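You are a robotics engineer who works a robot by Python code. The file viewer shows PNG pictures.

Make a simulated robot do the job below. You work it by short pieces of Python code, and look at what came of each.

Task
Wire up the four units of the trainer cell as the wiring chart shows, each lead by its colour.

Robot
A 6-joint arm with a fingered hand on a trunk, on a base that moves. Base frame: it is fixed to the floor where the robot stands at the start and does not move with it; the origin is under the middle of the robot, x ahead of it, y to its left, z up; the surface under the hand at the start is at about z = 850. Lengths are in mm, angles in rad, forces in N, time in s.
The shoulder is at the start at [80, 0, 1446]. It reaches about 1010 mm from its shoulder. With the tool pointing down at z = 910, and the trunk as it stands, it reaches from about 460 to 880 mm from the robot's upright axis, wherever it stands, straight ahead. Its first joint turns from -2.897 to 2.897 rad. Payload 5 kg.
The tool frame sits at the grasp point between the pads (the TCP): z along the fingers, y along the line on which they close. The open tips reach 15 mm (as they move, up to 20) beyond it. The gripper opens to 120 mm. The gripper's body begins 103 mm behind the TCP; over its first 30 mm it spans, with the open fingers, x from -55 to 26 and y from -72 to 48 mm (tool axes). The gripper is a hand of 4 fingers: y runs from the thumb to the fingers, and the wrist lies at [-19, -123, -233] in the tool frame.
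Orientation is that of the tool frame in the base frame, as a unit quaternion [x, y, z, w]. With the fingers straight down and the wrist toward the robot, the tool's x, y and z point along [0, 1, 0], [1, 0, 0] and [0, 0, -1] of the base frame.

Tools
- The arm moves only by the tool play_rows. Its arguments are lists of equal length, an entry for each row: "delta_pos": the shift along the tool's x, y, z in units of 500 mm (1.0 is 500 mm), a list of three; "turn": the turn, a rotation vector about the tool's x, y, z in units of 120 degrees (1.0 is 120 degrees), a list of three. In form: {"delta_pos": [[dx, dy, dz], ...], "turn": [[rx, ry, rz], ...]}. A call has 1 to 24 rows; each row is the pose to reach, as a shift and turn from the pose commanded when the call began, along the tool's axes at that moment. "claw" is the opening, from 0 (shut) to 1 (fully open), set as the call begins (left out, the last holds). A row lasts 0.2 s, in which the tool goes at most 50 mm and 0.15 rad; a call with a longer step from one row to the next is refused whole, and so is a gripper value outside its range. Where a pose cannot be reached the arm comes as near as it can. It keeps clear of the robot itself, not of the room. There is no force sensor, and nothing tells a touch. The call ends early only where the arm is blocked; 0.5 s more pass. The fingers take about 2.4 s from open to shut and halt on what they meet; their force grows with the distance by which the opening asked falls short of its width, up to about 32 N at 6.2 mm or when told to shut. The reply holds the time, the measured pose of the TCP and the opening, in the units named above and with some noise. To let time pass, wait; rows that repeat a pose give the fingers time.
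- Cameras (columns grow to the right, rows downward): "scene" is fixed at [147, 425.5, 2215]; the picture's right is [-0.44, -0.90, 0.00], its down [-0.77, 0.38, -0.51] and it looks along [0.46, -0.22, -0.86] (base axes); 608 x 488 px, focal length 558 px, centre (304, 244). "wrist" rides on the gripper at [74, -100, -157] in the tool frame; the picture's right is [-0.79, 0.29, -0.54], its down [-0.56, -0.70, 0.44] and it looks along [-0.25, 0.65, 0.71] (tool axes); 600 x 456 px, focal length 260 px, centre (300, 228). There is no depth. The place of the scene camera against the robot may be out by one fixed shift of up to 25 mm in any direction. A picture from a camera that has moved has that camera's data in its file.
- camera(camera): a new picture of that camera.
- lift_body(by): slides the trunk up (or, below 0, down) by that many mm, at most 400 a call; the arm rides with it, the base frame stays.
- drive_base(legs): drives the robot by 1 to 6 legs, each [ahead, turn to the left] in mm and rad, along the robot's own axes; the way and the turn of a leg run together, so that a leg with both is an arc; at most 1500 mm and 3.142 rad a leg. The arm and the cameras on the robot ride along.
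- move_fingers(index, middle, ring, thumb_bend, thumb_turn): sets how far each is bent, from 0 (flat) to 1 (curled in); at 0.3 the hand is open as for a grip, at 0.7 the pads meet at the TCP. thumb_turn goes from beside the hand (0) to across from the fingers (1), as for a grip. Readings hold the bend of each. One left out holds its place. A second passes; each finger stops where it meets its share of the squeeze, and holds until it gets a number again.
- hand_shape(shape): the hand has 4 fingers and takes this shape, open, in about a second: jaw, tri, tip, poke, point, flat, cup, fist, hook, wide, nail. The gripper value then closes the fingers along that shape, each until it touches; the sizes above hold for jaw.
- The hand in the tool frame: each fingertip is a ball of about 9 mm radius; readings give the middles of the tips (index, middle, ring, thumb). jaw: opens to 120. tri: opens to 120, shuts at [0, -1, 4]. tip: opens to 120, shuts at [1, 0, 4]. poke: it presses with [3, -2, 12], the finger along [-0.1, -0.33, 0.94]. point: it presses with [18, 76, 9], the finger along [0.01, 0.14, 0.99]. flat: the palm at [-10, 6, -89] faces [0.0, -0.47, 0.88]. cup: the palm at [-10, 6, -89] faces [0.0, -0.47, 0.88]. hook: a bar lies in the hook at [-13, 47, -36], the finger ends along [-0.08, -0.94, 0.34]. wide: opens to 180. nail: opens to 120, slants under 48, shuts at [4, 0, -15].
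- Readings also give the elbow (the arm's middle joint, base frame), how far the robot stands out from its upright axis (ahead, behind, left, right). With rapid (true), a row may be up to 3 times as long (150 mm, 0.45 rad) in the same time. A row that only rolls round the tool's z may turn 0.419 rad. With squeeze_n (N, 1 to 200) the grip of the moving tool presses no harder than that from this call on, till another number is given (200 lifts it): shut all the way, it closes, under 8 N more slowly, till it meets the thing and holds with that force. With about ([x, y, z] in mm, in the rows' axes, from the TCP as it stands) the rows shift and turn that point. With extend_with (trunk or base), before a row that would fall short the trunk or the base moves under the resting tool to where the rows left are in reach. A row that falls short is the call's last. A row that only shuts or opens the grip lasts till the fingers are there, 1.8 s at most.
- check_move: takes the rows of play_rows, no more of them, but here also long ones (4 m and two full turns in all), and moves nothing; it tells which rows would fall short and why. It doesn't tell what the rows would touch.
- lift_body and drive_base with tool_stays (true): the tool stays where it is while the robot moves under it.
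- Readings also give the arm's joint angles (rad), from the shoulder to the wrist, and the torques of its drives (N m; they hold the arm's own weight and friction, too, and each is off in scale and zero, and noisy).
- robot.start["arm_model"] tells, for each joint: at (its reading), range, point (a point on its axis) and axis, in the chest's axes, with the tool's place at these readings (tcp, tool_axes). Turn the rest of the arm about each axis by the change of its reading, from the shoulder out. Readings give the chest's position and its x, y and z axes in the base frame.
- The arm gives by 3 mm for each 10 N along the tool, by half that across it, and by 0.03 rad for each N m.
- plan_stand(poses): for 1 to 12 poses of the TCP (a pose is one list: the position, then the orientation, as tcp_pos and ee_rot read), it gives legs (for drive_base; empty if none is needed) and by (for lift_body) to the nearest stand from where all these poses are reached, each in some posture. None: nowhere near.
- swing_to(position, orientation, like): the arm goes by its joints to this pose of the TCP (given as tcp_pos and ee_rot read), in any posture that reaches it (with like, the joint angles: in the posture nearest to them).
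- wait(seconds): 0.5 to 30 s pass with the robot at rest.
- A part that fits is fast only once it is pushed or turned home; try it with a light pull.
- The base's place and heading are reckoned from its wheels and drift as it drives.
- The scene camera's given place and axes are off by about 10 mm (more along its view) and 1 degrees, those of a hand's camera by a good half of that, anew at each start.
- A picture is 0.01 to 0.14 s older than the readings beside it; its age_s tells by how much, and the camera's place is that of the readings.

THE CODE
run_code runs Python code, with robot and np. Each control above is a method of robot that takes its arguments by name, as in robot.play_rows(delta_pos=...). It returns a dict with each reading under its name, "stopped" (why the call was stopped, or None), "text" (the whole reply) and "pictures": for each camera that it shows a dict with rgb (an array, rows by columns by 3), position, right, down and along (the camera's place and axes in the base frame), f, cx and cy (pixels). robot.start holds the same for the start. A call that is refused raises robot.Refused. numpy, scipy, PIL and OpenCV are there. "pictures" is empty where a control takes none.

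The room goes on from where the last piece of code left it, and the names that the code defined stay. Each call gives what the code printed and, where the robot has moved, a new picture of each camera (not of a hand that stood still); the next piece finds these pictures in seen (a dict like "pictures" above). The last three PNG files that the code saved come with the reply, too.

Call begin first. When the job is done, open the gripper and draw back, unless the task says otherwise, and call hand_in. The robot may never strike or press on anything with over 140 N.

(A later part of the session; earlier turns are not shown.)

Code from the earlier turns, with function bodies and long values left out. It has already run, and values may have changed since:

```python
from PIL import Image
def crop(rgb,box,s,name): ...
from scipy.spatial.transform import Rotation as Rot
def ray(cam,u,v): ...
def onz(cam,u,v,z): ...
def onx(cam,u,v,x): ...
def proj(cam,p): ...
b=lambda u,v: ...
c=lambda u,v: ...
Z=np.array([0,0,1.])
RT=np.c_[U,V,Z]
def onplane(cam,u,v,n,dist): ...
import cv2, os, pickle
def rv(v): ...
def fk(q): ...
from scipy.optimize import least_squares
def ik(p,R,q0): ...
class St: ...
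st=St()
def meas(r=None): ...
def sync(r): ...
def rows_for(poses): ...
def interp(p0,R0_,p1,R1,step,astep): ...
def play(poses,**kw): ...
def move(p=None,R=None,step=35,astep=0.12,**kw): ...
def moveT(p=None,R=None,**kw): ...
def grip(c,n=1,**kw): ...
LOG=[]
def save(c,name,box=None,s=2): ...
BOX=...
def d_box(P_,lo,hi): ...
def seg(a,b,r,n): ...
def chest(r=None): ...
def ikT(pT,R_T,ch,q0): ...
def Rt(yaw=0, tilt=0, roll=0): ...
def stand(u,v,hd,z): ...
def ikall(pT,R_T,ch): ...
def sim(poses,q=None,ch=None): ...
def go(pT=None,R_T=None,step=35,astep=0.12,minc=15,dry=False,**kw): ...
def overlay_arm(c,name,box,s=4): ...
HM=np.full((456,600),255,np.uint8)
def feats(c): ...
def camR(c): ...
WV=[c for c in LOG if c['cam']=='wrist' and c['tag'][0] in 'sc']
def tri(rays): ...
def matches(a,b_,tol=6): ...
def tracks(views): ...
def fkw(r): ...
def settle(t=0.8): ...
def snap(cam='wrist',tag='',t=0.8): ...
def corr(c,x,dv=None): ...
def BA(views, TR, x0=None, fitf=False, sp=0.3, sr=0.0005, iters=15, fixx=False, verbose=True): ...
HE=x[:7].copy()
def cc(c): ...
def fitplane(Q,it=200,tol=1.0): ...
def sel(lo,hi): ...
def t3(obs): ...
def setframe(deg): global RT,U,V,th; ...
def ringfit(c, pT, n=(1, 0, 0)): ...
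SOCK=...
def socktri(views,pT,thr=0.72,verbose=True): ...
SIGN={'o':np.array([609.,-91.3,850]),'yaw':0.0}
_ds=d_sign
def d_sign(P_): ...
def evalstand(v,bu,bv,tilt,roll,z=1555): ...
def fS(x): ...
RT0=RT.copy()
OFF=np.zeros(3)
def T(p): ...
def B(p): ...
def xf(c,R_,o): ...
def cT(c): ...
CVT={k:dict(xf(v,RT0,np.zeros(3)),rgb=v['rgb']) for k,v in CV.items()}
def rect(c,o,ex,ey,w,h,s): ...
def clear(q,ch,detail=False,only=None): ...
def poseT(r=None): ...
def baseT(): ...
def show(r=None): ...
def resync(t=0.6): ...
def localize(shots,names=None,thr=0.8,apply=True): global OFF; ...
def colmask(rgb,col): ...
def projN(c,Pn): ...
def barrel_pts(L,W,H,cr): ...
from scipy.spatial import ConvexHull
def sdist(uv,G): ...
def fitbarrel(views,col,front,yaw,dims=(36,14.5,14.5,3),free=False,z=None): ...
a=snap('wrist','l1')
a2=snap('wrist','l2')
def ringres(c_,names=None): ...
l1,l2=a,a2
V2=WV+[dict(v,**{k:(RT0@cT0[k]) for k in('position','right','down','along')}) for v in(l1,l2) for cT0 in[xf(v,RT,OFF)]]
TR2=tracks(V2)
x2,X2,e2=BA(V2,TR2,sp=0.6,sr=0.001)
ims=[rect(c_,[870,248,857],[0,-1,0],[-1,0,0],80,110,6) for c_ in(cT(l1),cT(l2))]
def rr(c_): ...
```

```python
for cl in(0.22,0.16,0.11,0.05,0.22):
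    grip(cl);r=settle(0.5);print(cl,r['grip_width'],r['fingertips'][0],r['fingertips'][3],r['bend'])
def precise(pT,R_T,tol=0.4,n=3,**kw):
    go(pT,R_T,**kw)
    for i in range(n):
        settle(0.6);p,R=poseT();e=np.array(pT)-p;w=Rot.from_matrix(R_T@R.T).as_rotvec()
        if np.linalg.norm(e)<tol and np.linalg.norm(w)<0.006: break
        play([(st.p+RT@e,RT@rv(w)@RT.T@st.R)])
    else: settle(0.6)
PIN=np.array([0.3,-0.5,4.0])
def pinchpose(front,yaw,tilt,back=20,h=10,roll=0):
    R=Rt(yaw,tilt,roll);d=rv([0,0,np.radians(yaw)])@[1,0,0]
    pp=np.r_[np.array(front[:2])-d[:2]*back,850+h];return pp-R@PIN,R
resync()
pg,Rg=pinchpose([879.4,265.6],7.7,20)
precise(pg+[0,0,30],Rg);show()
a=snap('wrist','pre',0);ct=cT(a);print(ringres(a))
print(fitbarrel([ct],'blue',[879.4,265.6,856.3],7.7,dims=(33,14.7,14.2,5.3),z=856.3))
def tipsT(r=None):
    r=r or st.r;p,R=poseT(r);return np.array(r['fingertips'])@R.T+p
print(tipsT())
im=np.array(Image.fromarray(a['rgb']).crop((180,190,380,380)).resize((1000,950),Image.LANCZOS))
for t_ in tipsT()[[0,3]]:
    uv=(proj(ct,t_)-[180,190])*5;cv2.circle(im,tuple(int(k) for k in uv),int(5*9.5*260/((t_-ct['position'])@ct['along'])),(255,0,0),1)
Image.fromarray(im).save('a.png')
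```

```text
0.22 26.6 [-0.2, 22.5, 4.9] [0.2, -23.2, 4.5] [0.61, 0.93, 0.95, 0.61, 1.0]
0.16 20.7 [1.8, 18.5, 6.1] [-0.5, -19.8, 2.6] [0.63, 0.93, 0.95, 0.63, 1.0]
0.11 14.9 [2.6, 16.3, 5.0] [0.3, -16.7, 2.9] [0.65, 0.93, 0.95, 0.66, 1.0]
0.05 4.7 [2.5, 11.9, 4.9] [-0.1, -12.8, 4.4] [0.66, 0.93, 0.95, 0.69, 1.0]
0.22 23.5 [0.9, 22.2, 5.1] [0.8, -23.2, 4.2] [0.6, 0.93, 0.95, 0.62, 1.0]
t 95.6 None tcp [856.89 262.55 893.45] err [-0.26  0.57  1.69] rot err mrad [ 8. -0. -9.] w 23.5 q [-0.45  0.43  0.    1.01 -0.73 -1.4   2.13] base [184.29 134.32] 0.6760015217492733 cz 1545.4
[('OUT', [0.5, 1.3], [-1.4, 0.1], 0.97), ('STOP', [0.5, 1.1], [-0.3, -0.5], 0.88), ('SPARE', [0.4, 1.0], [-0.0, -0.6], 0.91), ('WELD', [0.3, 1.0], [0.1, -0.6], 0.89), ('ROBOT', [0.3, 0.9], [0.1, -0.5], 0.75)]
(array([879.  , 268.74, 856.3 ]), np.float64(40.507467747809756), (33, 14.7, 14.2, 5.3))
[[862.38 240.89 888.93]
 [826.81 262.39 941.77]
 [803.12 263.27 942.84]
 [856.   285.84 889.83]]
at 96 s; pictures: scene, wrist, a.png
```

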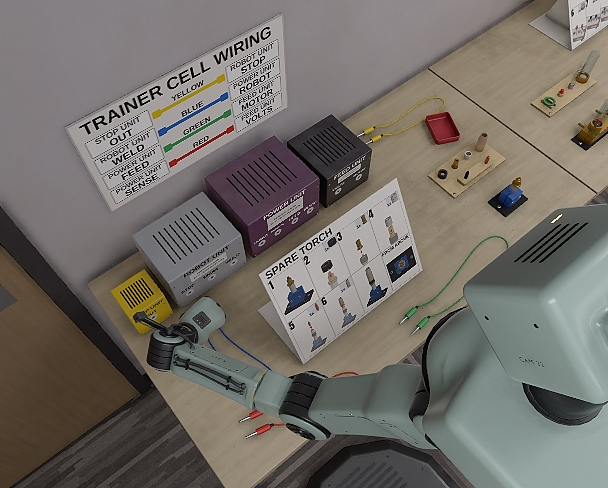

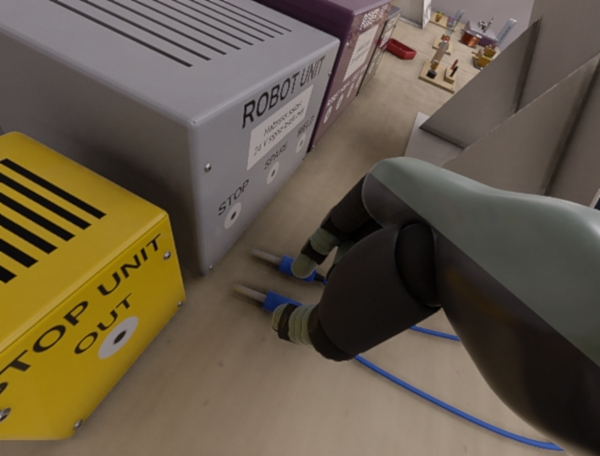

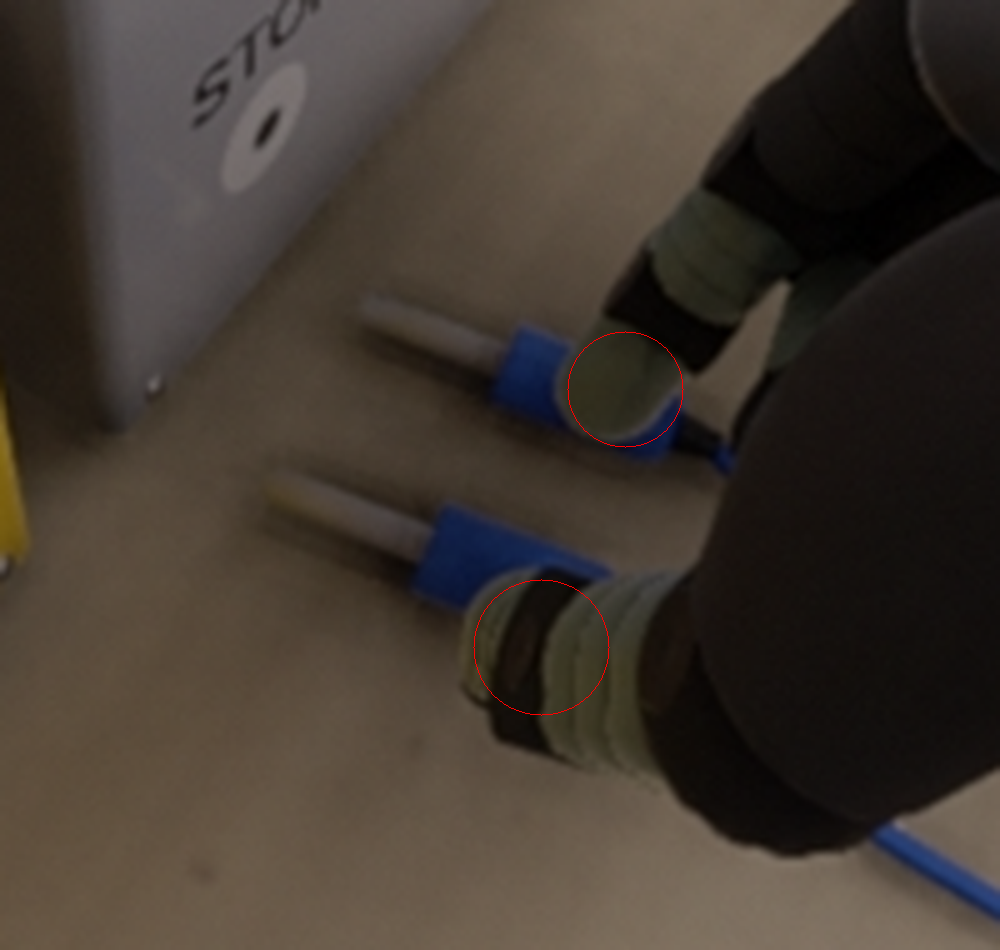

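```python
def rel(d,step=8,**kw):
    return play(interp(st.p,st.R,st.p+RT@np.array(d,float),st.R,step,0.1),**kw)
rel([0,0,-22]);settle(0.5);show();print(tipsT()[[0,3]],st.r['joint torques'])
for k in range(3):
    rel([0,0,-3]);settle(0.5);show();print(tipsT()[[0,3],2],st.r['joint torques'])
g0=snap('wrist','g0',0)
grip(0.0,3,squeeze_n=10);g1=snap('wrist','g1');show();print(st.r['fingertips'],st.r['joint torques'])
def zoom(cs,name,box=(210,200,350,350),s=5):
    Image.fromarray(np.hstack([np.array(Image.fromarray((255*(c_['rgb']/255.)**0.75).astype(np.uint8)).crop(box).resize(((box[2]-box[0])*s,(box[3]-box[1])*s),Image.LANCZOS)) for c_ in cs])).save(name)
zoom([g0,g1],'a.png')
```

```text
t 97.2 None tcp [857.46 261.4  872.45] err [ 0.31 -0.58  2.69] rot err mrad [ 8. -2. -7.] w 23.5 q [-0.45  0.45  0.    0.91 -0.74 -1.34  2.18] base [184.29 134.32] 0.6760015217492733 cz 1545.4
[[863.   239.75 867.95]
 [856.54 284.69 868.82]] [-0.68, 22.24, 0.07, 9.06, -1.24, 0.19, 0.09]
t 98.2 None tcp [858.84 261.61 870.05] err [ 1.68 -0.37  3.29] rot err mrad [ 8. -2. -7.] w 23.5 q [-0.45  0.45  0.    0.89 -0.74 -1.33  2.19] base [184.29 134.32] 0.6760015217492733 cz 1545.4
[865.55 866.42] [-0.84, 22.29, -0.18, 9.13, -1.22, 0.14, 0.12]
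t 99.2 None tcp [858.02 260.67 866.75] err [ 0.86 -1.32  2.99] rot err mrad [ 8. -2. -7.] w 23.5 q [-0.45  0.46  0.    0.88 -0.74 -1.32  2.2 ] base [184.29 134.32] 0.6760015217492733 cz 1545.4
[862.25 863.12] [-0.93, 22.14, 0.29, 8.79, -1.2, 0.12, 0.16]
t 100.2 None tcp [858.93 261.59 866.05] err [ 1.78 -0.39  5.29] rot err mrad [10. -2. -9.] w 23.7 q [-0.44  0.46  0.    0.87 -0.74 -1.32  2.2 ] base [184.29 134.32] 0.6760015217492733 cz 1545.4
[861.5  862.47] [-0.19, 19.91, -0.07, 6.4, -0.89, 0.19, 0.03]
t 102.1 None tcp [859.92 261.89 865.45] err [ 2.77 -0.1   4.69] rot err mrad [12. -2. -8.] w 8.1 q [-0.45  0.46  0.    0.87 -0.74 -1.32  2.2 ] base [184.39 134.3 ] 0.5614099627231085 cz 1543.9
[[2.3, 10.2, 4.8], [-10.8, -3.3, -66.3], [-32.8, -6.5, -73.2], [-0.4, -17.3, 4.0]] [-0.29, 20.25, 0.57, 6.86, -0.9, -0.16, 0.0]
at 102 s; pictures: scene, wrist, a.png
```

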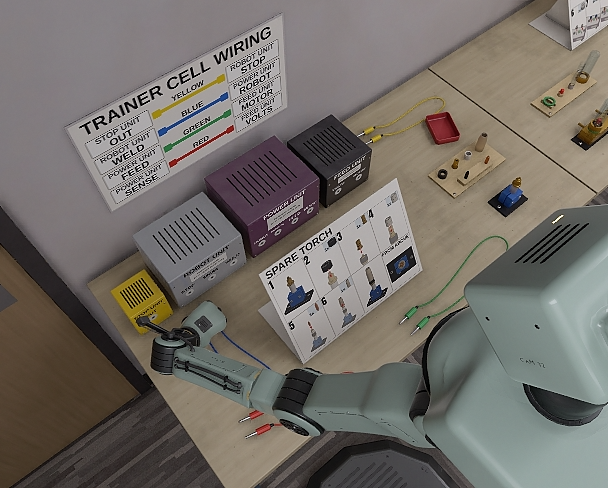

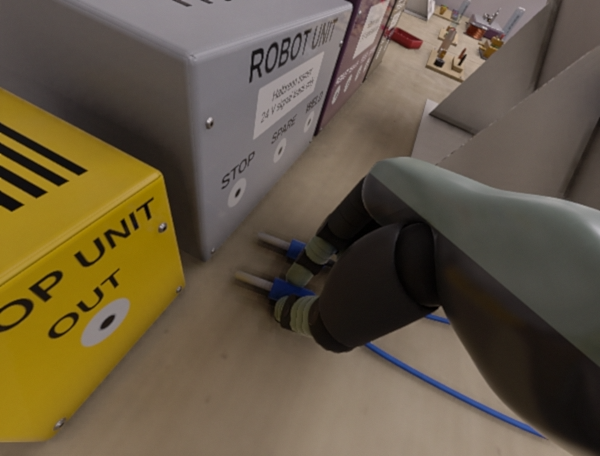

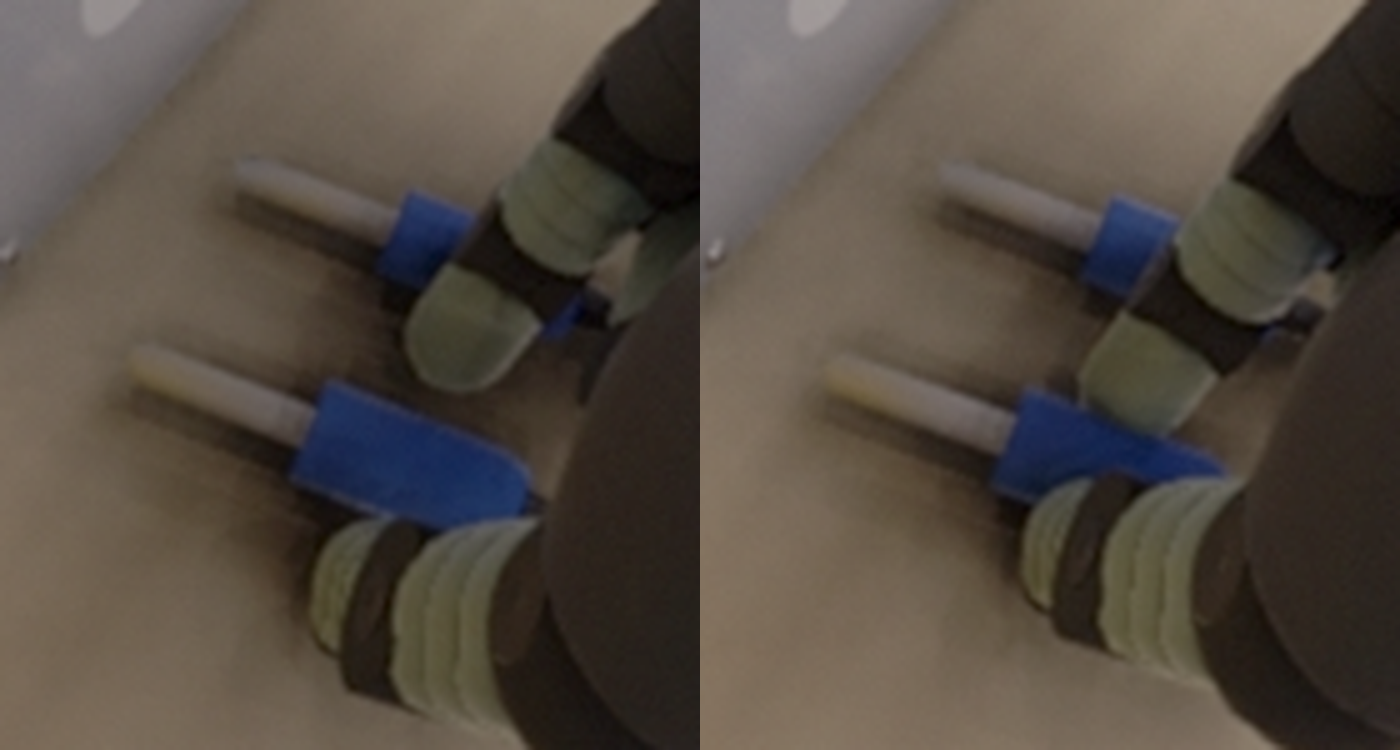

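```python
rel([0,0,16],step=4);g2=snap('wrist','g2');show();print(st.r['fingertips'])
zoom([g1,g2],'a.png')
```

```text
t 104.2 None tcp [859.16 262.16 879.65] err [2.01 0.17 2.89] rot err mrad [ 8.  2. -9.] w 9.0 q [-0.45  0.44  0.    0.94 -0.74 -1.36  2.16] base [184.29 134.32] 0.6760015217492733 cz 1545.8
[[2.4, 12.4, 5.1], [-10.7, -3.3, -67.4], [-32.7, -6.2, -76.7], [-0.4, -17.3, 4.0]]
at 104 s; pictures: scene, wrist, a.png
```

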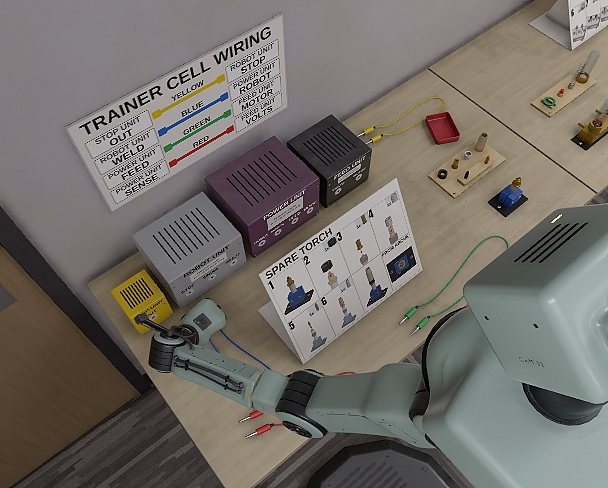

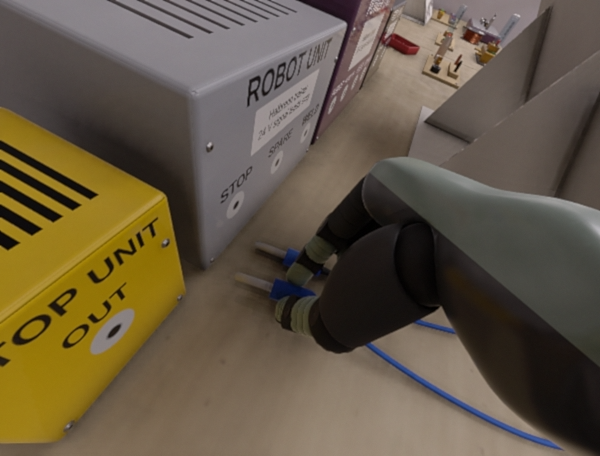

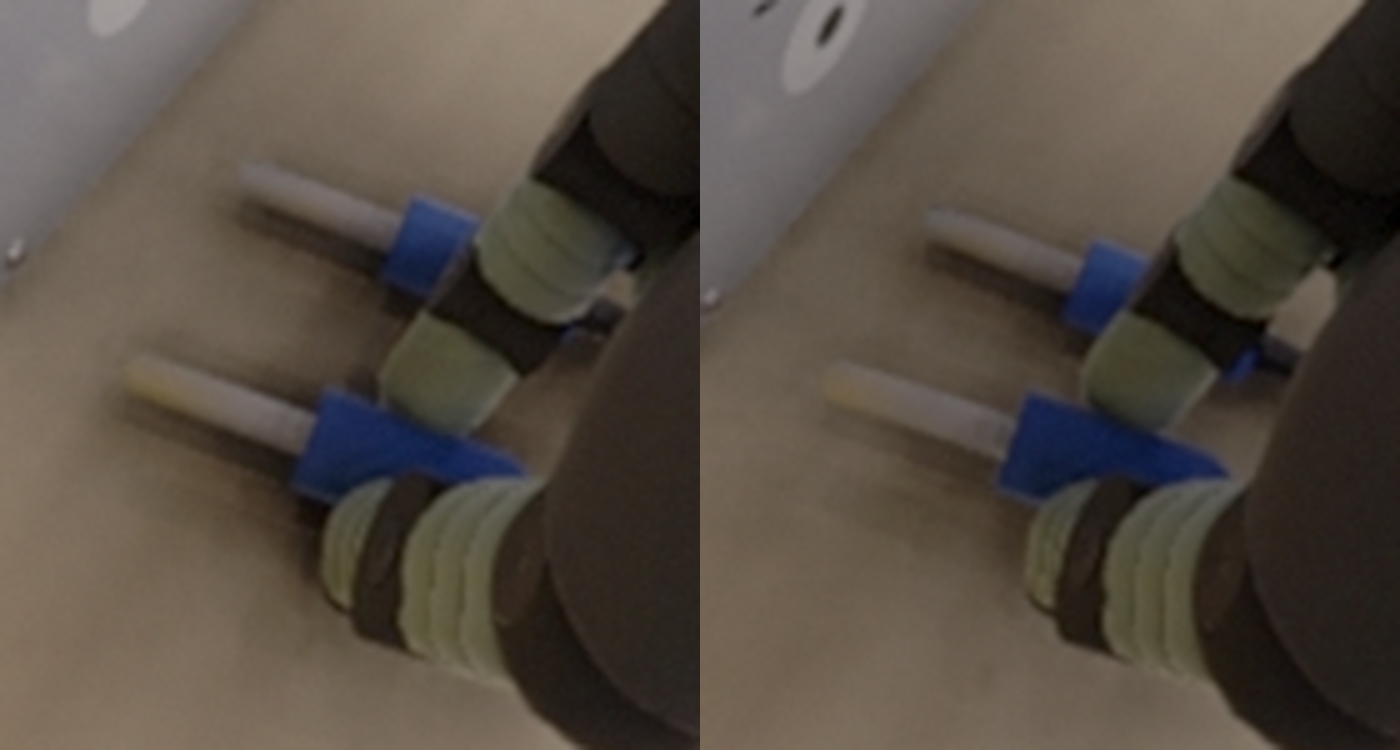

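```python
def z2p(x_,y_,box=(210,200),s=5): return (box[0]+x_/s,box[1]+y_/s)
def toolcam(c_):
    p,R=meas(c_['r']);return dict(xf(corr(c_,HE),R,p),rgb=c_['rgb'])
ct=cT(g1);p,R=poseT(g1['r'])
tip=onz(ct,*z2p(125,368),856.3);fr=onz(ct,*z2p(311,437),856.3)
print(tip,fr,np.linalg.norm(tip-fr),np.degrees(np.arctan2(*(tip-fr)[[1,0]])),'tool',R.T@(tip-p),R.T@(fr-p),R.T@(tip-fr)/np.linalg.norm(tip-fr))
print(ringres(g1),ringres(g0))
for c_ in(g0,g1,g2,l1,l2):
    tc=toolcam(c_);print(tc['position'],tc['along']*100,tc['right']*100)
grip(0.0,4,squeeze_n=22);g3=snap('wrist','g3');show();print(st.r['fingertips'])
zoom([g2,g3],'a.png')
```

```text
[910.56 272.47 856.3 ] [880.7  267.64 856.3 ] 30.250313619375238 9.18397149237598 tool [45.27 -3.73 26.4 ] [16.89 -2.9  15.97] [ 0.94 -0.03  0.34]
[('OUT', [0.1, 2.6], [-2.0, -1.6], 0.96), ('STOP', [1.6, 2.2], [-1.0, -0.9], 0.89), ('SPARE', [2.2, 1.8], [-0.7, -0.6], 0.93), ('WELD', [2.8, 1.7], [-0.6, -0.4], 0.91), ('ROBOT', [3.5, 1.6], [-0.4, -0.4], 0.76), ('REMOTE', [3.7, 1.5], [-0.3, -0.3], 0.7)] [('OUT', [1.7, 3.8], [-5.7, 0.4], 0.96), ('STOP', [3.5, 3.7], [-2.3, -0.9], 0.88), ('SPARE', [4.5, 3.5], [-1.5, -1.0], 0.93), ('WELD', [5.6, 3.5], [-1.1, -1.0], 0.92), ('ROBOT', [7.3, 3.7], [-0.8, -1.0], 0.76)]
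[  76.5   -97.14 -157.06] [-25.34  65.84  70.88] [-78.83  28.42 -54.58]
[  75.99  -96.53 -156.41] [-25.4   66.04  70.66] [-78.89  28.11 -54.64]
[  75.17  -96.5  -154.79] [-25.06  66.11  70.72] [-78.9   28.38 -54.49]
[  75.95  -96.46 -155.85] [-25.32  66.01  70.72] [-78.82  28.31 -54.64]
[  74.56  -96.62 -155.59] [-25.51  66.08  70.59] [-78.73  28.19 -54.84]
t 105.8 None tcp [859.06 262.18 879.65] err [1.91 0.19 2.89] rot err mrad [ 8.  2. -9.] w 7.5 q [-0.45  0.44  0.    0.94 -0.74 -1.36  2.17] base [184.29 134.32] 0.6760015217492733 cz 1545.8
[[1.7, 11.3, 5.1], [-10.4, -3.4, -68.4], [-32.8, -4.9, -76.9], [-0.4, -17.3, 4.0]]
at 106 s; pictures: scene, wrist, a.png
```

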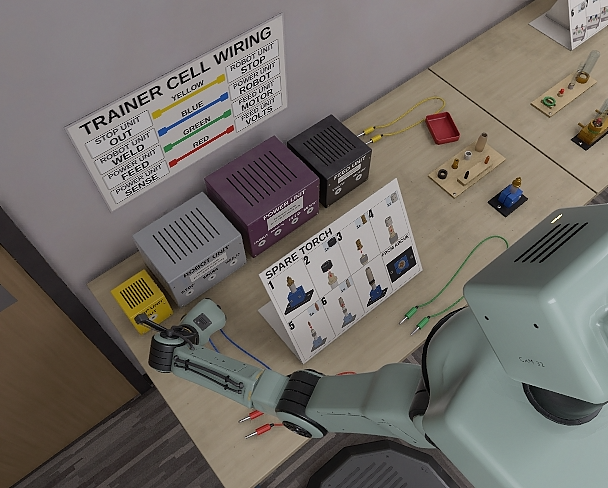

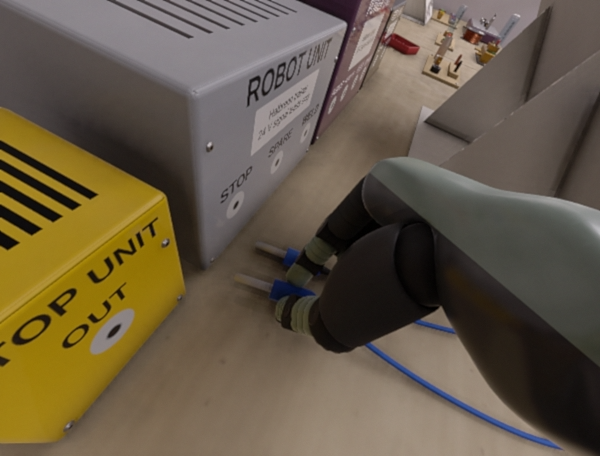

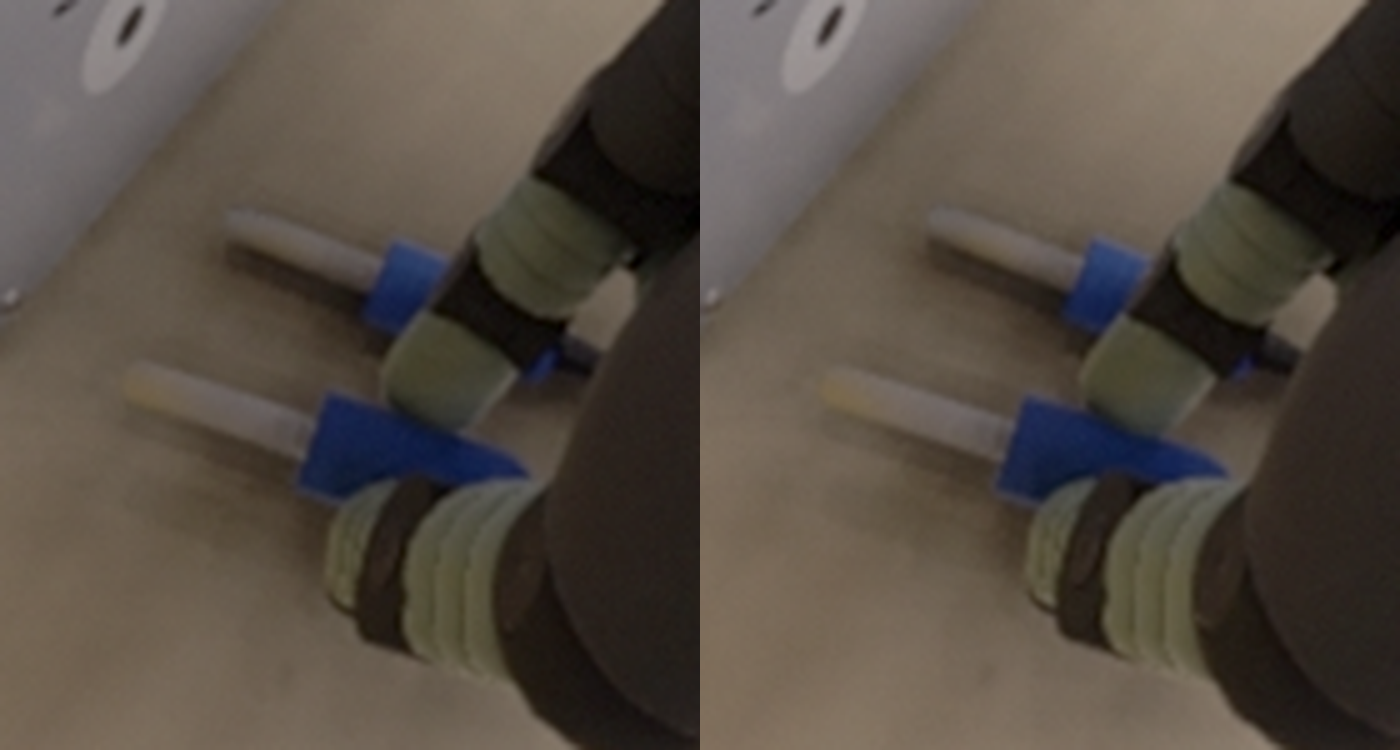

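```python
g4=snap('wrist','g4',5);print(st.r['fingertips'],st.r['grip_width'])
zoom([g3,g4],'a.png')
# orthophotos of faces and tops from the bundle-adjusted views
def gray(im): return im.astype(np.float32)@np.array([.3,.5,.2],np.float32)
PLANES={'stopF':([934.6,344,903],[0,-1,0],[0,0,-1],96,100),'robF':([934.6,164.5,923],[0,-1,0],[0,0,-1],214,144),'powF':([934.6,-86,935],[0,-1,0],[0,0,-1],226,166),'feedF':([934.6,-315,920],[0,-1,0],[0,0,-1],160,136)}
def plane_z(c0,zs,views,w,h):
    o=[]
    for z in zs:
        ims=[gray(rect(CVT[k],[c0[0],c0[1],z],[0,-1,0],[-1,0,0],w,h,1.5)) for k in views];ims=[(i-i.mean())/i.std() for i in ims]
        o.append(np.mean([np.mean(ims[0]*i) for i in ims[1:]]))
    return zs[int(np.argmax(o))],round(float(max(o)),2)
print(plane_z([985,344],np.arange(950,962,.25),['c2','c0','c1','s3'],80,90),plane_z([1030,164],np.arange(992,1003,.25),['c3','s2','s3','c4'],160,150),plane_z([1030,-86],np.arange(1014,1026,.25),['s2','s1','c4'],170,150))
```

```text
[[1.7, 11.3, 5.1], [-10.8, -1.0, -69.3], [-32.8, -4.9, -76.9], [-0.4, -17.3, 4.0]] 7.5
(np.float64(957.5), 0.99) (np.float64(996.75), 0.74) (np.float64(1016.5), 0.84)
at 111 s; pictures: scene, wrist, a.png
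```

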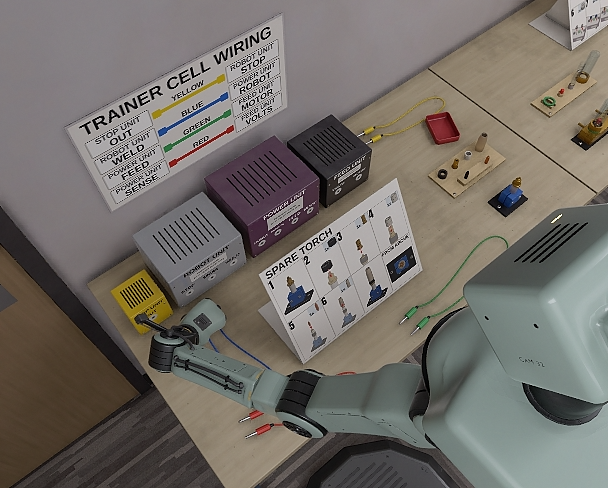

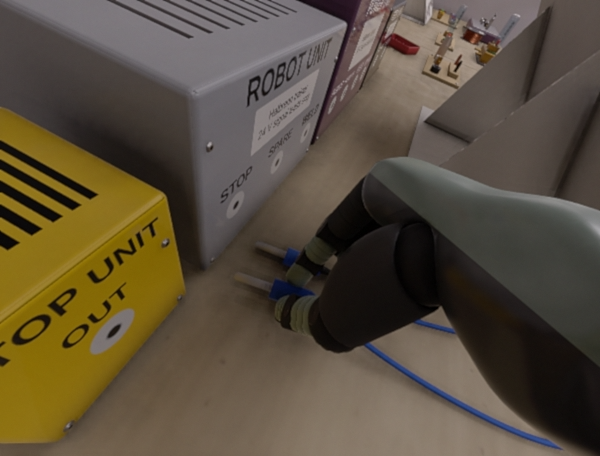

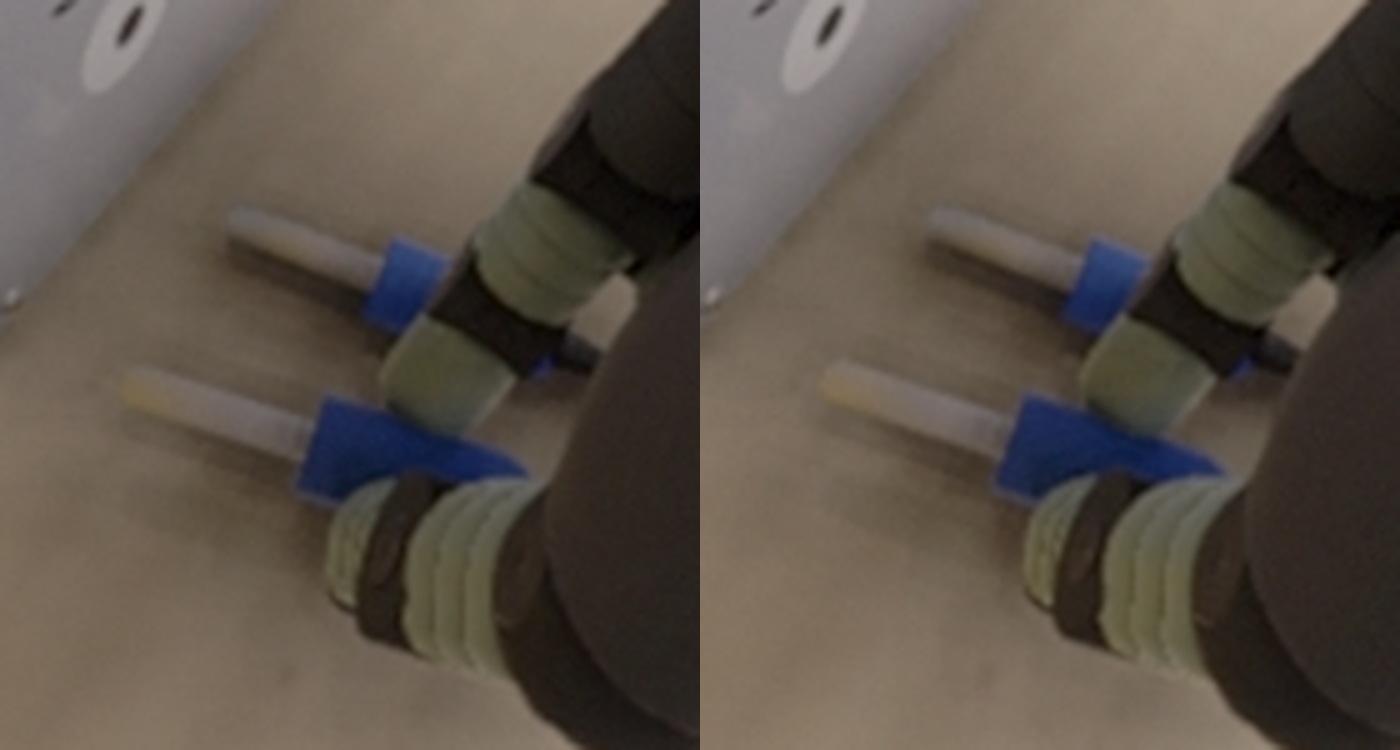

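```python
PL={'stopF':([934.6,344,903],[0,-1,0],[0,0,-1],88,96,'c2'),'robF':([934.6,164.5,923],[0,-1,0],[0,0,-1],208,140,'c3'),'powF':([934.6,-86,935],[0,-1,0],[0,0,-1],222,160,'s2'),
'stopT':([985,344,957.5],[0,-1,0],[-1,0,0],84,90,'c2'),'robT':([1030,164,996.9],[0,-1,0],[-1,0,0],190,170,'s3'),'powT':([1030,-86,1016.5],[0,-1,0],[-1,0,0],200,170,'s2')}
def lnorm(g,m):
    m=m.astype(np.float32);G=lambda x_,s:cv2.GaussianBlur(x_,(0,0),s)
    mu=G(g*m,4)/(G(m,4)+1e-6);d=(g-mu)*m;sd=np.sqrt(G(d*d,5)/(G(m,5)+1e-6))+2
    return np.clip(128+45*d/sd,0,255).astype(np.uint8)
def occluded(o,Pn,skip):
    occ=np.zeros(len(Pn),bool);d=Pn-o
    for k in('stop','rob','pow','feed'):
        if k==skip: continue
        lo,hi=map(np.array,BOX[k]);t1=(lo-2-o)/d;t2=(hi+2-o)/d
        a_=np.minimum(t1,t2).max(1);b_=np.maximum(t1,t2).min(1);occ|=(a_<b_)&(a_<0.99)&(b_>0)
    return occ
def render(ct):
    S_=2;gx,gy=np.meshgrid((np.arange(600*S_)+.5)/S_,(np.arange(456*S_)+.5)/S_)
    D=ct['along']+((gx-300)/ct['f'])[...,None]*ct['right']+((gy-228)/ct['f'])[...,None]*ct['down']
    img=np.zeros(gx.shape,np.float32);lab=np.full(gx.shape,-1);names=list(PL)
    for i,(k,(o,ex,ey,w,h,ref)) in enumerate(PL.items()):
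        o=np.array(o,float);n_=np.cross(ey,ex)
        if (ct['position']-o)@n_<8: continue
        t=((o-ct['position'])@n_)/(D@n_);Pn=ct['position']+t[...,None]*D-o
        m=(t>0)&(abs(Pn@ex)<w/2)&(abs(Pn@ey)<h/2)
        if not m.any(): continue
        Q=Pn[m]+o;rv_=CVT[ref];uv=projN(rv_,Q);ok=(uv>2).all(1)&(uv<[598,454]).all(1)&~occluded(ct['position'],Q,k[:-1])
        ok[ok]=HM[uv[ok,1].astype(int),uv[ok,0].astype(int)]>0
        from scipy.ndimage import map_coordinates
        img[m]=map_coordinates(gray(rv_['rgb']),[uv[:,1]-.5,uv[:,0]-.5],order=3,mode='nearest');lab[m]=np.where(ok,i,-1)
    return cv2.resize(img,(600,456),interpolation=cv2.INTER_AREA),lab[::2,::2],names
def pert(ct,x_):
    R=rv(x_[3:]);return dict(ct,position=ct['position']+x_[:3],right=R@ct['right'],down=R@ct['down'],along=R@ct['along'])
def vloc(c_,verbose=True,excl=None):
    ct0=cT(c_);x_=np.zeros(6);g=gray(c_['rgb'])
    for it in range(3):
        ct=pert(ct0,x_);img,lab,names=render(ct);m=(lab>=0)&(HM>0)
        if excl is not None: m&=~excl
        A_=lnorm(cv2.GaussianBlur(img,(0,0),0.4),m);B_=lnorm(g,m)
        me=cv2.erode(m.astype(np.uint8),np.ones((7,7),np.uint8))
        p0=cv2.goodFeaturesToTrack(np.where(m,img,cv2.blur(img,(1,1))).astype(np.float32),400,0.003,4,mask=me,blockSize=5)
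        if p0 is None or len(p0)<8: print('vloc: too few');return ct0
        p1,s_,er=cv2.calcOpticalFlowPyrLK(A_,B_,p0,None,winSize=(13,13),maxLevel=1 if it==0 else 0,criteria=(3,40,0.003))
        p0=p0[:,0];p1=p1[:,0];ncc=np.array([np.corrcoef(cv2.getRectSubPix(A_,(11,11),tuple(map(float,a_))).ravel(),cv2.getRectSubPix(B_,(11,11),tuple(map(float,np.clip(b_,0,[599,455])))).ravel())[0,1] for a_,b_ in zip(p0,p1)])
        k=(s_[:,0]>0)&(ncc>0.75);p0=p0[k];p1=p1[k];L_=lab[p0[:,1].astype(int),p0[:,0].astype(int)]
        if k.sum()<8: print('vloc: too few');return ct0
        X3=np.array([onplane(ct,a_[0]+.5,a_[1]+.5,n_,n_@np.array(PL[names[l]][0])) for a_,l in zip(p0,L_) for n_ in[np.cross(PL[names[l]][2],PL[names[l]][1]).astype(float)]])
        wt=np.array([1.0 if names[l][-1]=='F' else 0.5 for l in L_])[:,None]
        s=least_squares(lambda y_:np.r_[((projN(pert(ct0,y_),X3)-p1-.5)*wt).ravel()/0.3,y_[:3]/2,y_[3:]/0.005],x_,loss='cauchy',x_scale=[1,1,1,.003,.003,.003]);x_=s.x
    e_=np.linalg.norm(projN(pert(ct0,x_),X3)-p1-.5,axis=1)
    if verbose: print('vloc',{names[l]:int((L_==l).sum()) for l in set(L_)},'med px',np.median(e_).round(2),'dpos',x_[:3],'drot',x_[3:]*1e3)
    return pert(ct0,x_)
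def ringres2(ct,names=None):
    o=[]
    for k in (names or SOCK):
        uv=proj(ct,SOCK[k]);dd=SOCK[k]-ct['position']
        if dd@ct['along']<50 or not(15<uv[0]<585 and 15<uv[1]<441) or HM[int(uv[1]),int(uv[0])]==0: continue
        q,sc=ringfit(ct,SOCK[k])
        if sc>0.7: o.append((k,(q-SOCK[k])[1:].round(1).tolist()))
    return o
for c_ in(l1,l2,g0,g1,g4):
    ct=vloc(c_);print(ringres2(ct))
def camframe(ct): return np.c_[ct['right'],ct['down'],ct['along']]
CP=np.mean([toolcam(c_)['position'] for c_ in LOG if c_['cam']=='wrist' and c_['tag'] in('bl','l1','l2','pre','g2','g3','c5b')],0)
CR=Rot.from_matrix([camframe(toolcam(c_)) for c_ in LOG if c_['cam']=='wrist' and c_['tag'] in('bl','l1','l2','pre','g2','g3','c5b')]).mean().as_matrix()
TC=dict(position=CP,right=CR[:,0],down=CR[:,1],along=CR[:,2],f=260.,cx=300.,cy=228.)
def toolfrom(ct):
    R=camframe(ct)@CR.T;return ct['position']-R@CP,R
ct=vloc(g1);p,R=toolfrom(ct);print(p,poseT(g1['r'])[0])
tip=onz(ct,*z2p(125,368),856.3);fr=onz(ct,*z2p(311,437),856.3)
print(tip,fr,np.linalg.norm(tip-fr),np.degrees(np.arctan2(*(tip-fr)[[1,0]])),'tool',R.T@(tip-p),R.T@(fr-p),R.T@(tip-fr)/np.linalg.norm(tip-fr))
```

```text
numpy/lib/_function_base_impl.py:3065: RuntimeWarning: invalid value encountered in divide
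  c /= stddev[:, None]
numpy/lib/_function_base_impl.py:3066: RuntimeWarning: invalid value encountered in divide
  c /= stddev[None, :]
vloc {'stopF': 22, 'robF': 55, 'powF': 14, 'stopT': 95, 'robT': 74, 'powT': 17} med px 0.27 dpos [ 0.26 -1.05  0.96] drot [-0.45  1.53 -2.26]
[('OUT', [-0.1, 0.1]), ('STOP', [-0.1, -0.0]), ('SPARE', [-0.2, -0.1]), ('WELD', [-0.3, -0.1])]
vloc {'stopF': 25, 'robF': 74, 'powF': 36, 'stopT': 4, 'robT': 88, 'powT': 24} med px 0.36 dpos [-0.    0.54  0.04] drot [-0.94  0.79 -0.36]
[('OUT', [-0.0, 0.1]), ('STOP', [-0.0, -0.0]), ('SPARE', [-0.2, -0.1]), ('WELD', [-0.4, -0.1]), ('ROBOT', [-0.6, -0.2]), ('REMOTE', [-1.0, -0.1]), ('FEED', [-1.4, -0.0]), ('SENSE', [-1.2, 0.0])]
vloc {'stopF': 59, 'robF': 82, 'powF': 25, 'stopT': 35, 'robT': 2} med px 0.26 dpos [-1.37 -1.36 -1.09] drot [-0.68 -0.54 -0.17]
[('OUT', [-0.1, 0.2]), ('STOP', [-0.2, 0.2]), ('SPARE', [-0.5, -0.0]), ('WELD', [-0.7, 0.0]), ('ROBOT', [-0.9, 0.3])]
vloc {'stopF': 56, 'robF': 87, 'powF': 21, 'stopT': 34, 'robT': 3} med px 0.24 dpos [-1.41  0.1  -0.08] drot [-0.73 -1.32  1.03]
[('OUT', [-0.0, 0.2]), ('STOP', [-0.2, 0.1]), ('SPARE', [-0.6, -0.0]), ('WELD', [-0.7, -0.0]), ('ROBOT', [-0.7, 0.2]), ('REMOTE', [-0.8, 0.2])]
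vloc {'stopF': 52, 'robF': 75, 'powF': 27, 'stopT': 74, 'robT': 25} med px 0.36 dpos [-0.97 -0.72  0.88] drot [-0.35 -0.51 -1.44]
[('OUT', [-0.0, 0.2]), ('STOP', [-0.2, 0.2]), ('SPARE', [-0.5, 0.1]), ('WELD', [-0.6, 0.1]), ('ROBOT', [-0.4, 0.3])]
vloc {'stopF': 56, 'robF': 87, 'powF': 21, 'stopT': 34, 'robT': 3} med px 0.24 dpos [-1.41  0.1  -0.08] drot [-0.73 -1.32  1.03]
[859.64 261.79 865.92] [859.92 261.89 865.45]
[909.49 272.46 856.3 ] [879.62 267.62 856.3 ] 30.258591486957503 9.208546588609202 tool [44.32 -3.96 26.67] [15.96 -3.1  16.17] [ 0.94 -0.03  0.35]
at 111 s; pictures: none, as the robot has not moved
```

```python
import warnings;warnings.filterwarnings('ignore')
class Plug: pass
pl=Plug();pl.n=R.T@Z;pl.d=pl.n@(R.T@(fr-p))
def setplug(tipuv,fruv):
    pl.tip=onplane(TC,*tipuv,pl.n,pl.d);pl.fr=onplane(TC,*fruv,pl.n,pl.d);pl.ax=(pl.tip-pl.fr)/np.linalg.norm(pl.tip-pl.fr)
    print('in hand: tip',pl.tip,'front',pl.fr,'len',np.linalg.norm(pl.tip-pl.fr).round(1),'axis',pl.ax)
setplug(z2p(120,378),z2p(312,441))
def inspose(name,gap,roll=0,off=(0,0)):
    # tool pose with the pin along +u and its tip gap mm before the socket
    n_=pl.n-pl.ax*(pl.n@pl.ax);n_/=np.linalg.norm(n_)
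    R=rv([np.radians(roll),0,0])@np.array([pl.ax,np.cross(n_,pl.ax),n_])
    return SOCK[name]+[-gap,off[0],off[1]]-R@pl.tip,R
for roll in(0,-10):
  for gap in(12,-30):
    p_,R_=inspose('WELD',gap,roll);q,e=ikT(p_,R_,chest(),st.r['joint angles']);print(roll,gap,p_,round(e,1),q,clear(q,chest(),1))
resync()
p_,R_=inspose('WELD',12)
go([870,255,915],None,step=15);go([p_[0],180,915],R_,step=20);go(p_,R_,step=15)
a=snap('wrist','w0',1.2);show()
def view(c_,name,fn='a.png',box=(190,205,330,335),s=7,loc=True):
    ct=vloc(c_) if loc else cT(c_);p,R=toolfrom(ct)
    tipw=R@pl.tip+p;ax=R@pl.ax
    print('tip - socket',tipw-SOCK[name],'axis deg yaw,pitch',np.degrees(ax[1:]),'rings',ringres2(ct,[name]))
    g=c_['rgb'][box[1]:box[3],box[0]:box[2]].astype(np.float32);g=(255*np.clip(g/np.percentile(g,99.7),0,1)**0.85).astype(np.uint8)
    im=np.array(Image.fromarray(g).resize(((box[2]-box[0])*s,(box[3]-box[1])*s),Image.BICUBIC));im2=im.copy()
    P2=lambda cam,X_:tuple(int(round(k)) for k in (proj(cam,X_)-box[:2])*s)
    side=np.cross(pl.ax,pl.tip-CP);side/=np.linalg.norm(side)
    for sg in(1,-1):
        cv2.line(im2,P2(TC,pl.tip+sg*3.15*side),P2(TC,pl.fr+sg*3.15*side),(255,0,0),1)
        cv2.line(im2,P2(TC,pl.fr+sg*7.3*side),P2(TC,pl.fr+sg*7.3*side-pl.ax*30),(255,0,0),1)
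    cv2.line(im2,P2(TC,pl.fr+7.3*side),P2(TC,pl.fr-7.3*side),(255,0,0),1);cv2.line(im2,P2(TC,pl.tip+3.15*side),P2(TC,pl.tip-3.15*side),(255,0,0),1)
    for k in range(0,46,5): cv2.circle(im2,P2(ct,SOCK[name]-[k,0,0]),2,(0,255,0),-1)
    Image.fromarray(np.hstack([im,im2])).save(fn);return ct,tipw,ax
_=view(a,'WELD')
```

```text
in hand: tip [44.26 -5.79 26.65] front [15.6  -3.66 16.05] len 30.6 axis [ 0.94 -0.07  0.35]
0 12 [871.56  92.22 906.72] 0.0 [-0.15  0.38  0.    1.11 -0.72 -1.38  2.02] [(10, 'palm', 'sign'), (17, 'fing', 'sign'), (54, 'wrist', 'sign')]
0 -30 [913.56  92.22 906.72] 0.0 [-0.14  0.52  0.    0.88 -0.73 -1.31  2.07] [(13, 'thumb2', 'rob'), (14, 'thumb', 'rob'), (15, 'fing', 'rob')]
-10 12 [871.56  93.93 906.97] 0.0 [-0.22  0.43  0.    0.97 -0.9  -1.4   2.13] [(22, 'palm', 'sign'), (23, 'fing', 'sign'), (55, 'thumb2', 'rob')]
-10 -30 [913.56  93.93 906.97] 0.0 [-0.21  0.59  0.    0.69 -0.92 -1.32  2.22] [(13, 'thumb2', 'rob'), (14, 'thumb', 'rob'), (15, 'fing', 'rob')]
NOT MOVED (10, 'palm', 'sign') 0.0 0.03 [-0.15  0.38  0.    1.11 -0.72 -1.38  2.02]
Traceback (most recent call last):
  File "code28", line 19, in <module>
    go([870,255,915],None,step=15);go([p_[0],180,915],R_,step=20);go(p_,R_,step=15)
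                                                                  ~~^^^^^^^^^^^^^^^
  File "code6", line 16, in go
    if not dry: raise RuntimeError('unsafe')
                ^^^^^^^^^^^^^^^^^^^^^^^^^^^^
RuntimeError: unsafe
at 114 s; pictures: scene, wrist
```

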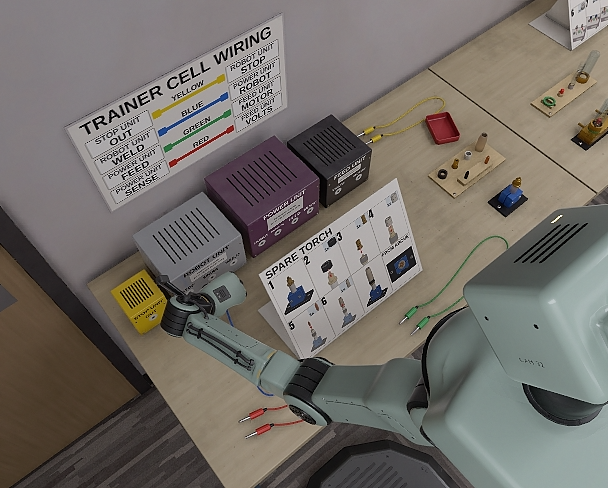

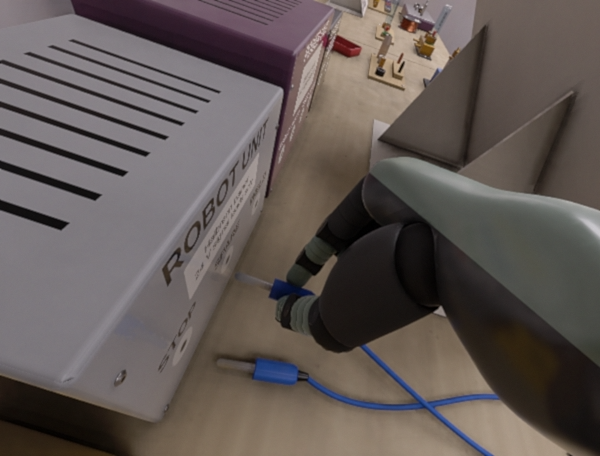

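```python
a=snap('wrist','w0');ct=cT(a)
nT=np.array([0.865,-0.001,-0.503]);dT=nT@[670.1,-42.85,957.46]+3
print('g1 top',onplane(ct,575,92,nT,dT),'g2 top',onplane(ct,487,25,nT,dT),'g2 rear',onz(ct,380,140,853),'g2 front',onz(ct,464,165,853),'base rear R',onz(ct,374,120,853))
print('g1 rear',onz(CVT['c5'],328,124,853),'g1 top',onplane(CVT['c5'],430,10,nT,dT))
save(a,'a.png',(350,0,600,200),4)
```

```text
g1 top [ 730.62   36.05 1055.41] g2 top [ 730.06 -212.58 1054.95] g2 rear [ 784.71 -217.75  853.  ] g2 front [ 604.63 -236.97  853.  ] base rear R [ 799.84 -294.7   853.  ]
g1 rear [788.24  30.6  853.  ] g1 top [ 745.56  159.75 1080.86]
at 115 s; pictures: scene, wrist, a.png
```

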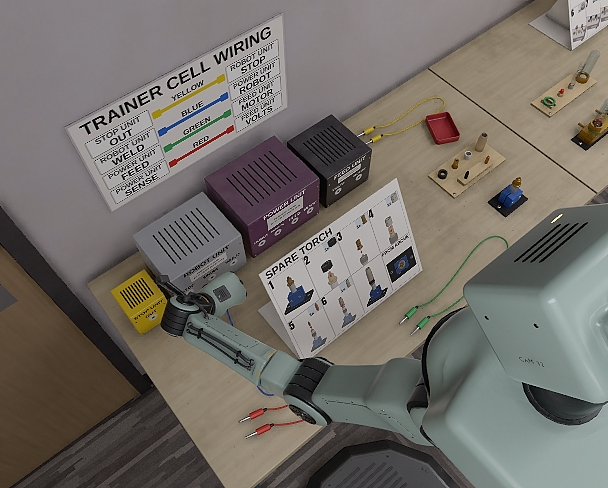

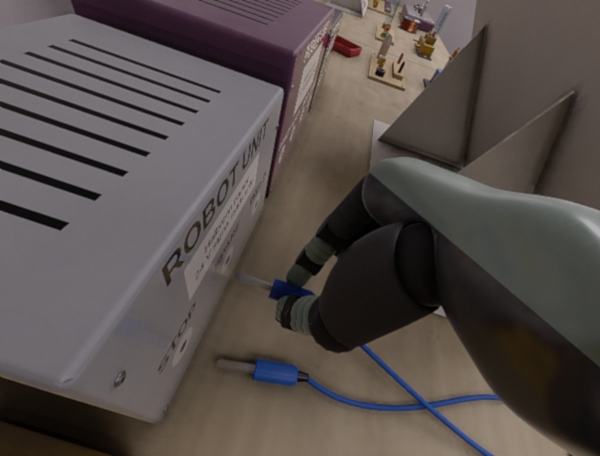

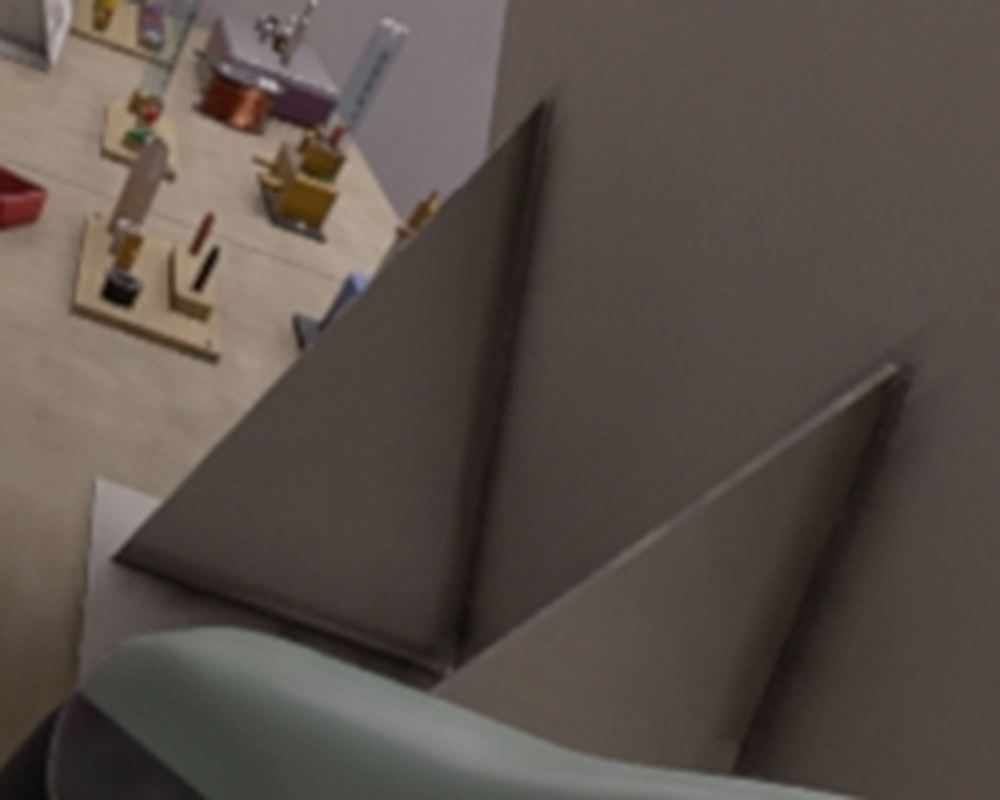

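```python
def d_seg(P_,a_,b_):
    a_=np.array(a_,float);b_=np.array(b_,float);t=np.clip((P_-a_)@(b_-a_)/((b_-a_)@(b_-a_)),0,1);return np.linalg.norm(P_-a_-t[:,None]*(b_-a_),axis=1)
def d_sign(P_):
    Q=(P_-SIGN['o'])@rv([0,0,SIGN['yaw']]);d=_ds(P_)
    for v_ in(125,-125):
        for u_ in(180,140,100): d=np.minimum(d,d_seg(Q,[u_,v_,3],[122,v_,206])-2)
    return d
p_,R_=inspose('WELD',12)
go(p_,R_,dry=True)
go(p_,R_,step=15)
a=snap('wrist','w0',1.2);show()
def view(c_,name,fn='a.png',box=(190,215,320,325),s=6,loc=True):
    ct=vloc(c_) if loc else cT(c_);p,R=toolfrom(ct)
    tipw=R@pl.tip+p;ax=R@pl.ax
    print('tip - socket',tipw-SOCK[name],'axis deg yaw,pitch',np.degrees(ax[1:]),'rings',ringres2(ct,[name]))
    g=c_['rgb'][box[1]:box[3],box[0]:box[2]].astype(np.float32);g=(255*np.clip(g/np.percentile(g,99.7),0,1)**0.85).astype(np.uint8)
    im=np.array(Image.fromarray(g).resize(((box[2]-box[0])*s,(box[3]-box[1])*s),Image.BICUBIC));im2=im.copy()
    P2=lambda cam,X_:tuple(int(round(k)) for k in (proj(cam,X_)-box[:2])*s)
    side=np.cross(pl.ax,pl.tip-CP);side/=np.linalg.norm(side)
    for sg in(1,-1):
        cv2.line(im2,P2(TC,pl.tip+sg*3.15*side),P2(TC,pl.fr+sg*3.15*side),(255,0,0),1)
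        cv2.line(im2,P2(TC,pl.fr+sg*7.3*side),P2(TC,pl.fr+sg*7.3*side-pl.ax*30),(255,0,0),1)
    cv2.line(im2,P2(TC,pl.fr+7.3*side),P2(TC,pl.fr-7.3*side),(255,0,0),1);cv2.line(im2,P2(TC,pl.tip+3.15*side),P2(TC,pl.tip-3.15*side),(255,0,0),1)
    for k in range(0,46,5): cv2.circle(im2,P2(ct,SOCK[name]-[k,0,0]),2,(0,255,0),-1)
    Image.fromarray(np.hstack([im,im2])).save(fn);return ct,tipw,ax
_=view(a,'WELD')
```

```text
DRY (38, 'palm', 'sign') 0.0 0.05 [-0.15  0.38  0.    1.11 -0.72 -1.38  2.02]
t 117.5 None tcp [871.71  90.11 907.85] err [ 0.15 -2.12  1.13] rot err mrad [-8. -8.  9.] w 5.7 q [-0.16  0.38  0.    1.13 -0.73 -1.38  2.02] base [184.29 134.32] 0.6760015217492733 cz 1545.8
vloc {'robF': 128, 'powF': 40, 'robT': 8, 'powT': 65} med px 0.78 dpos [-0.05  0.88 -0.26] drot [-2.58  1.32 -0.57]
tip - socket [-12.43  -0.86   1.42] axis deg yaw,pitch [0.47 0.33] rings [('WELD', [-0.0, -1.3])]
at 117 s; pictures: scene, wrist, a.png
```

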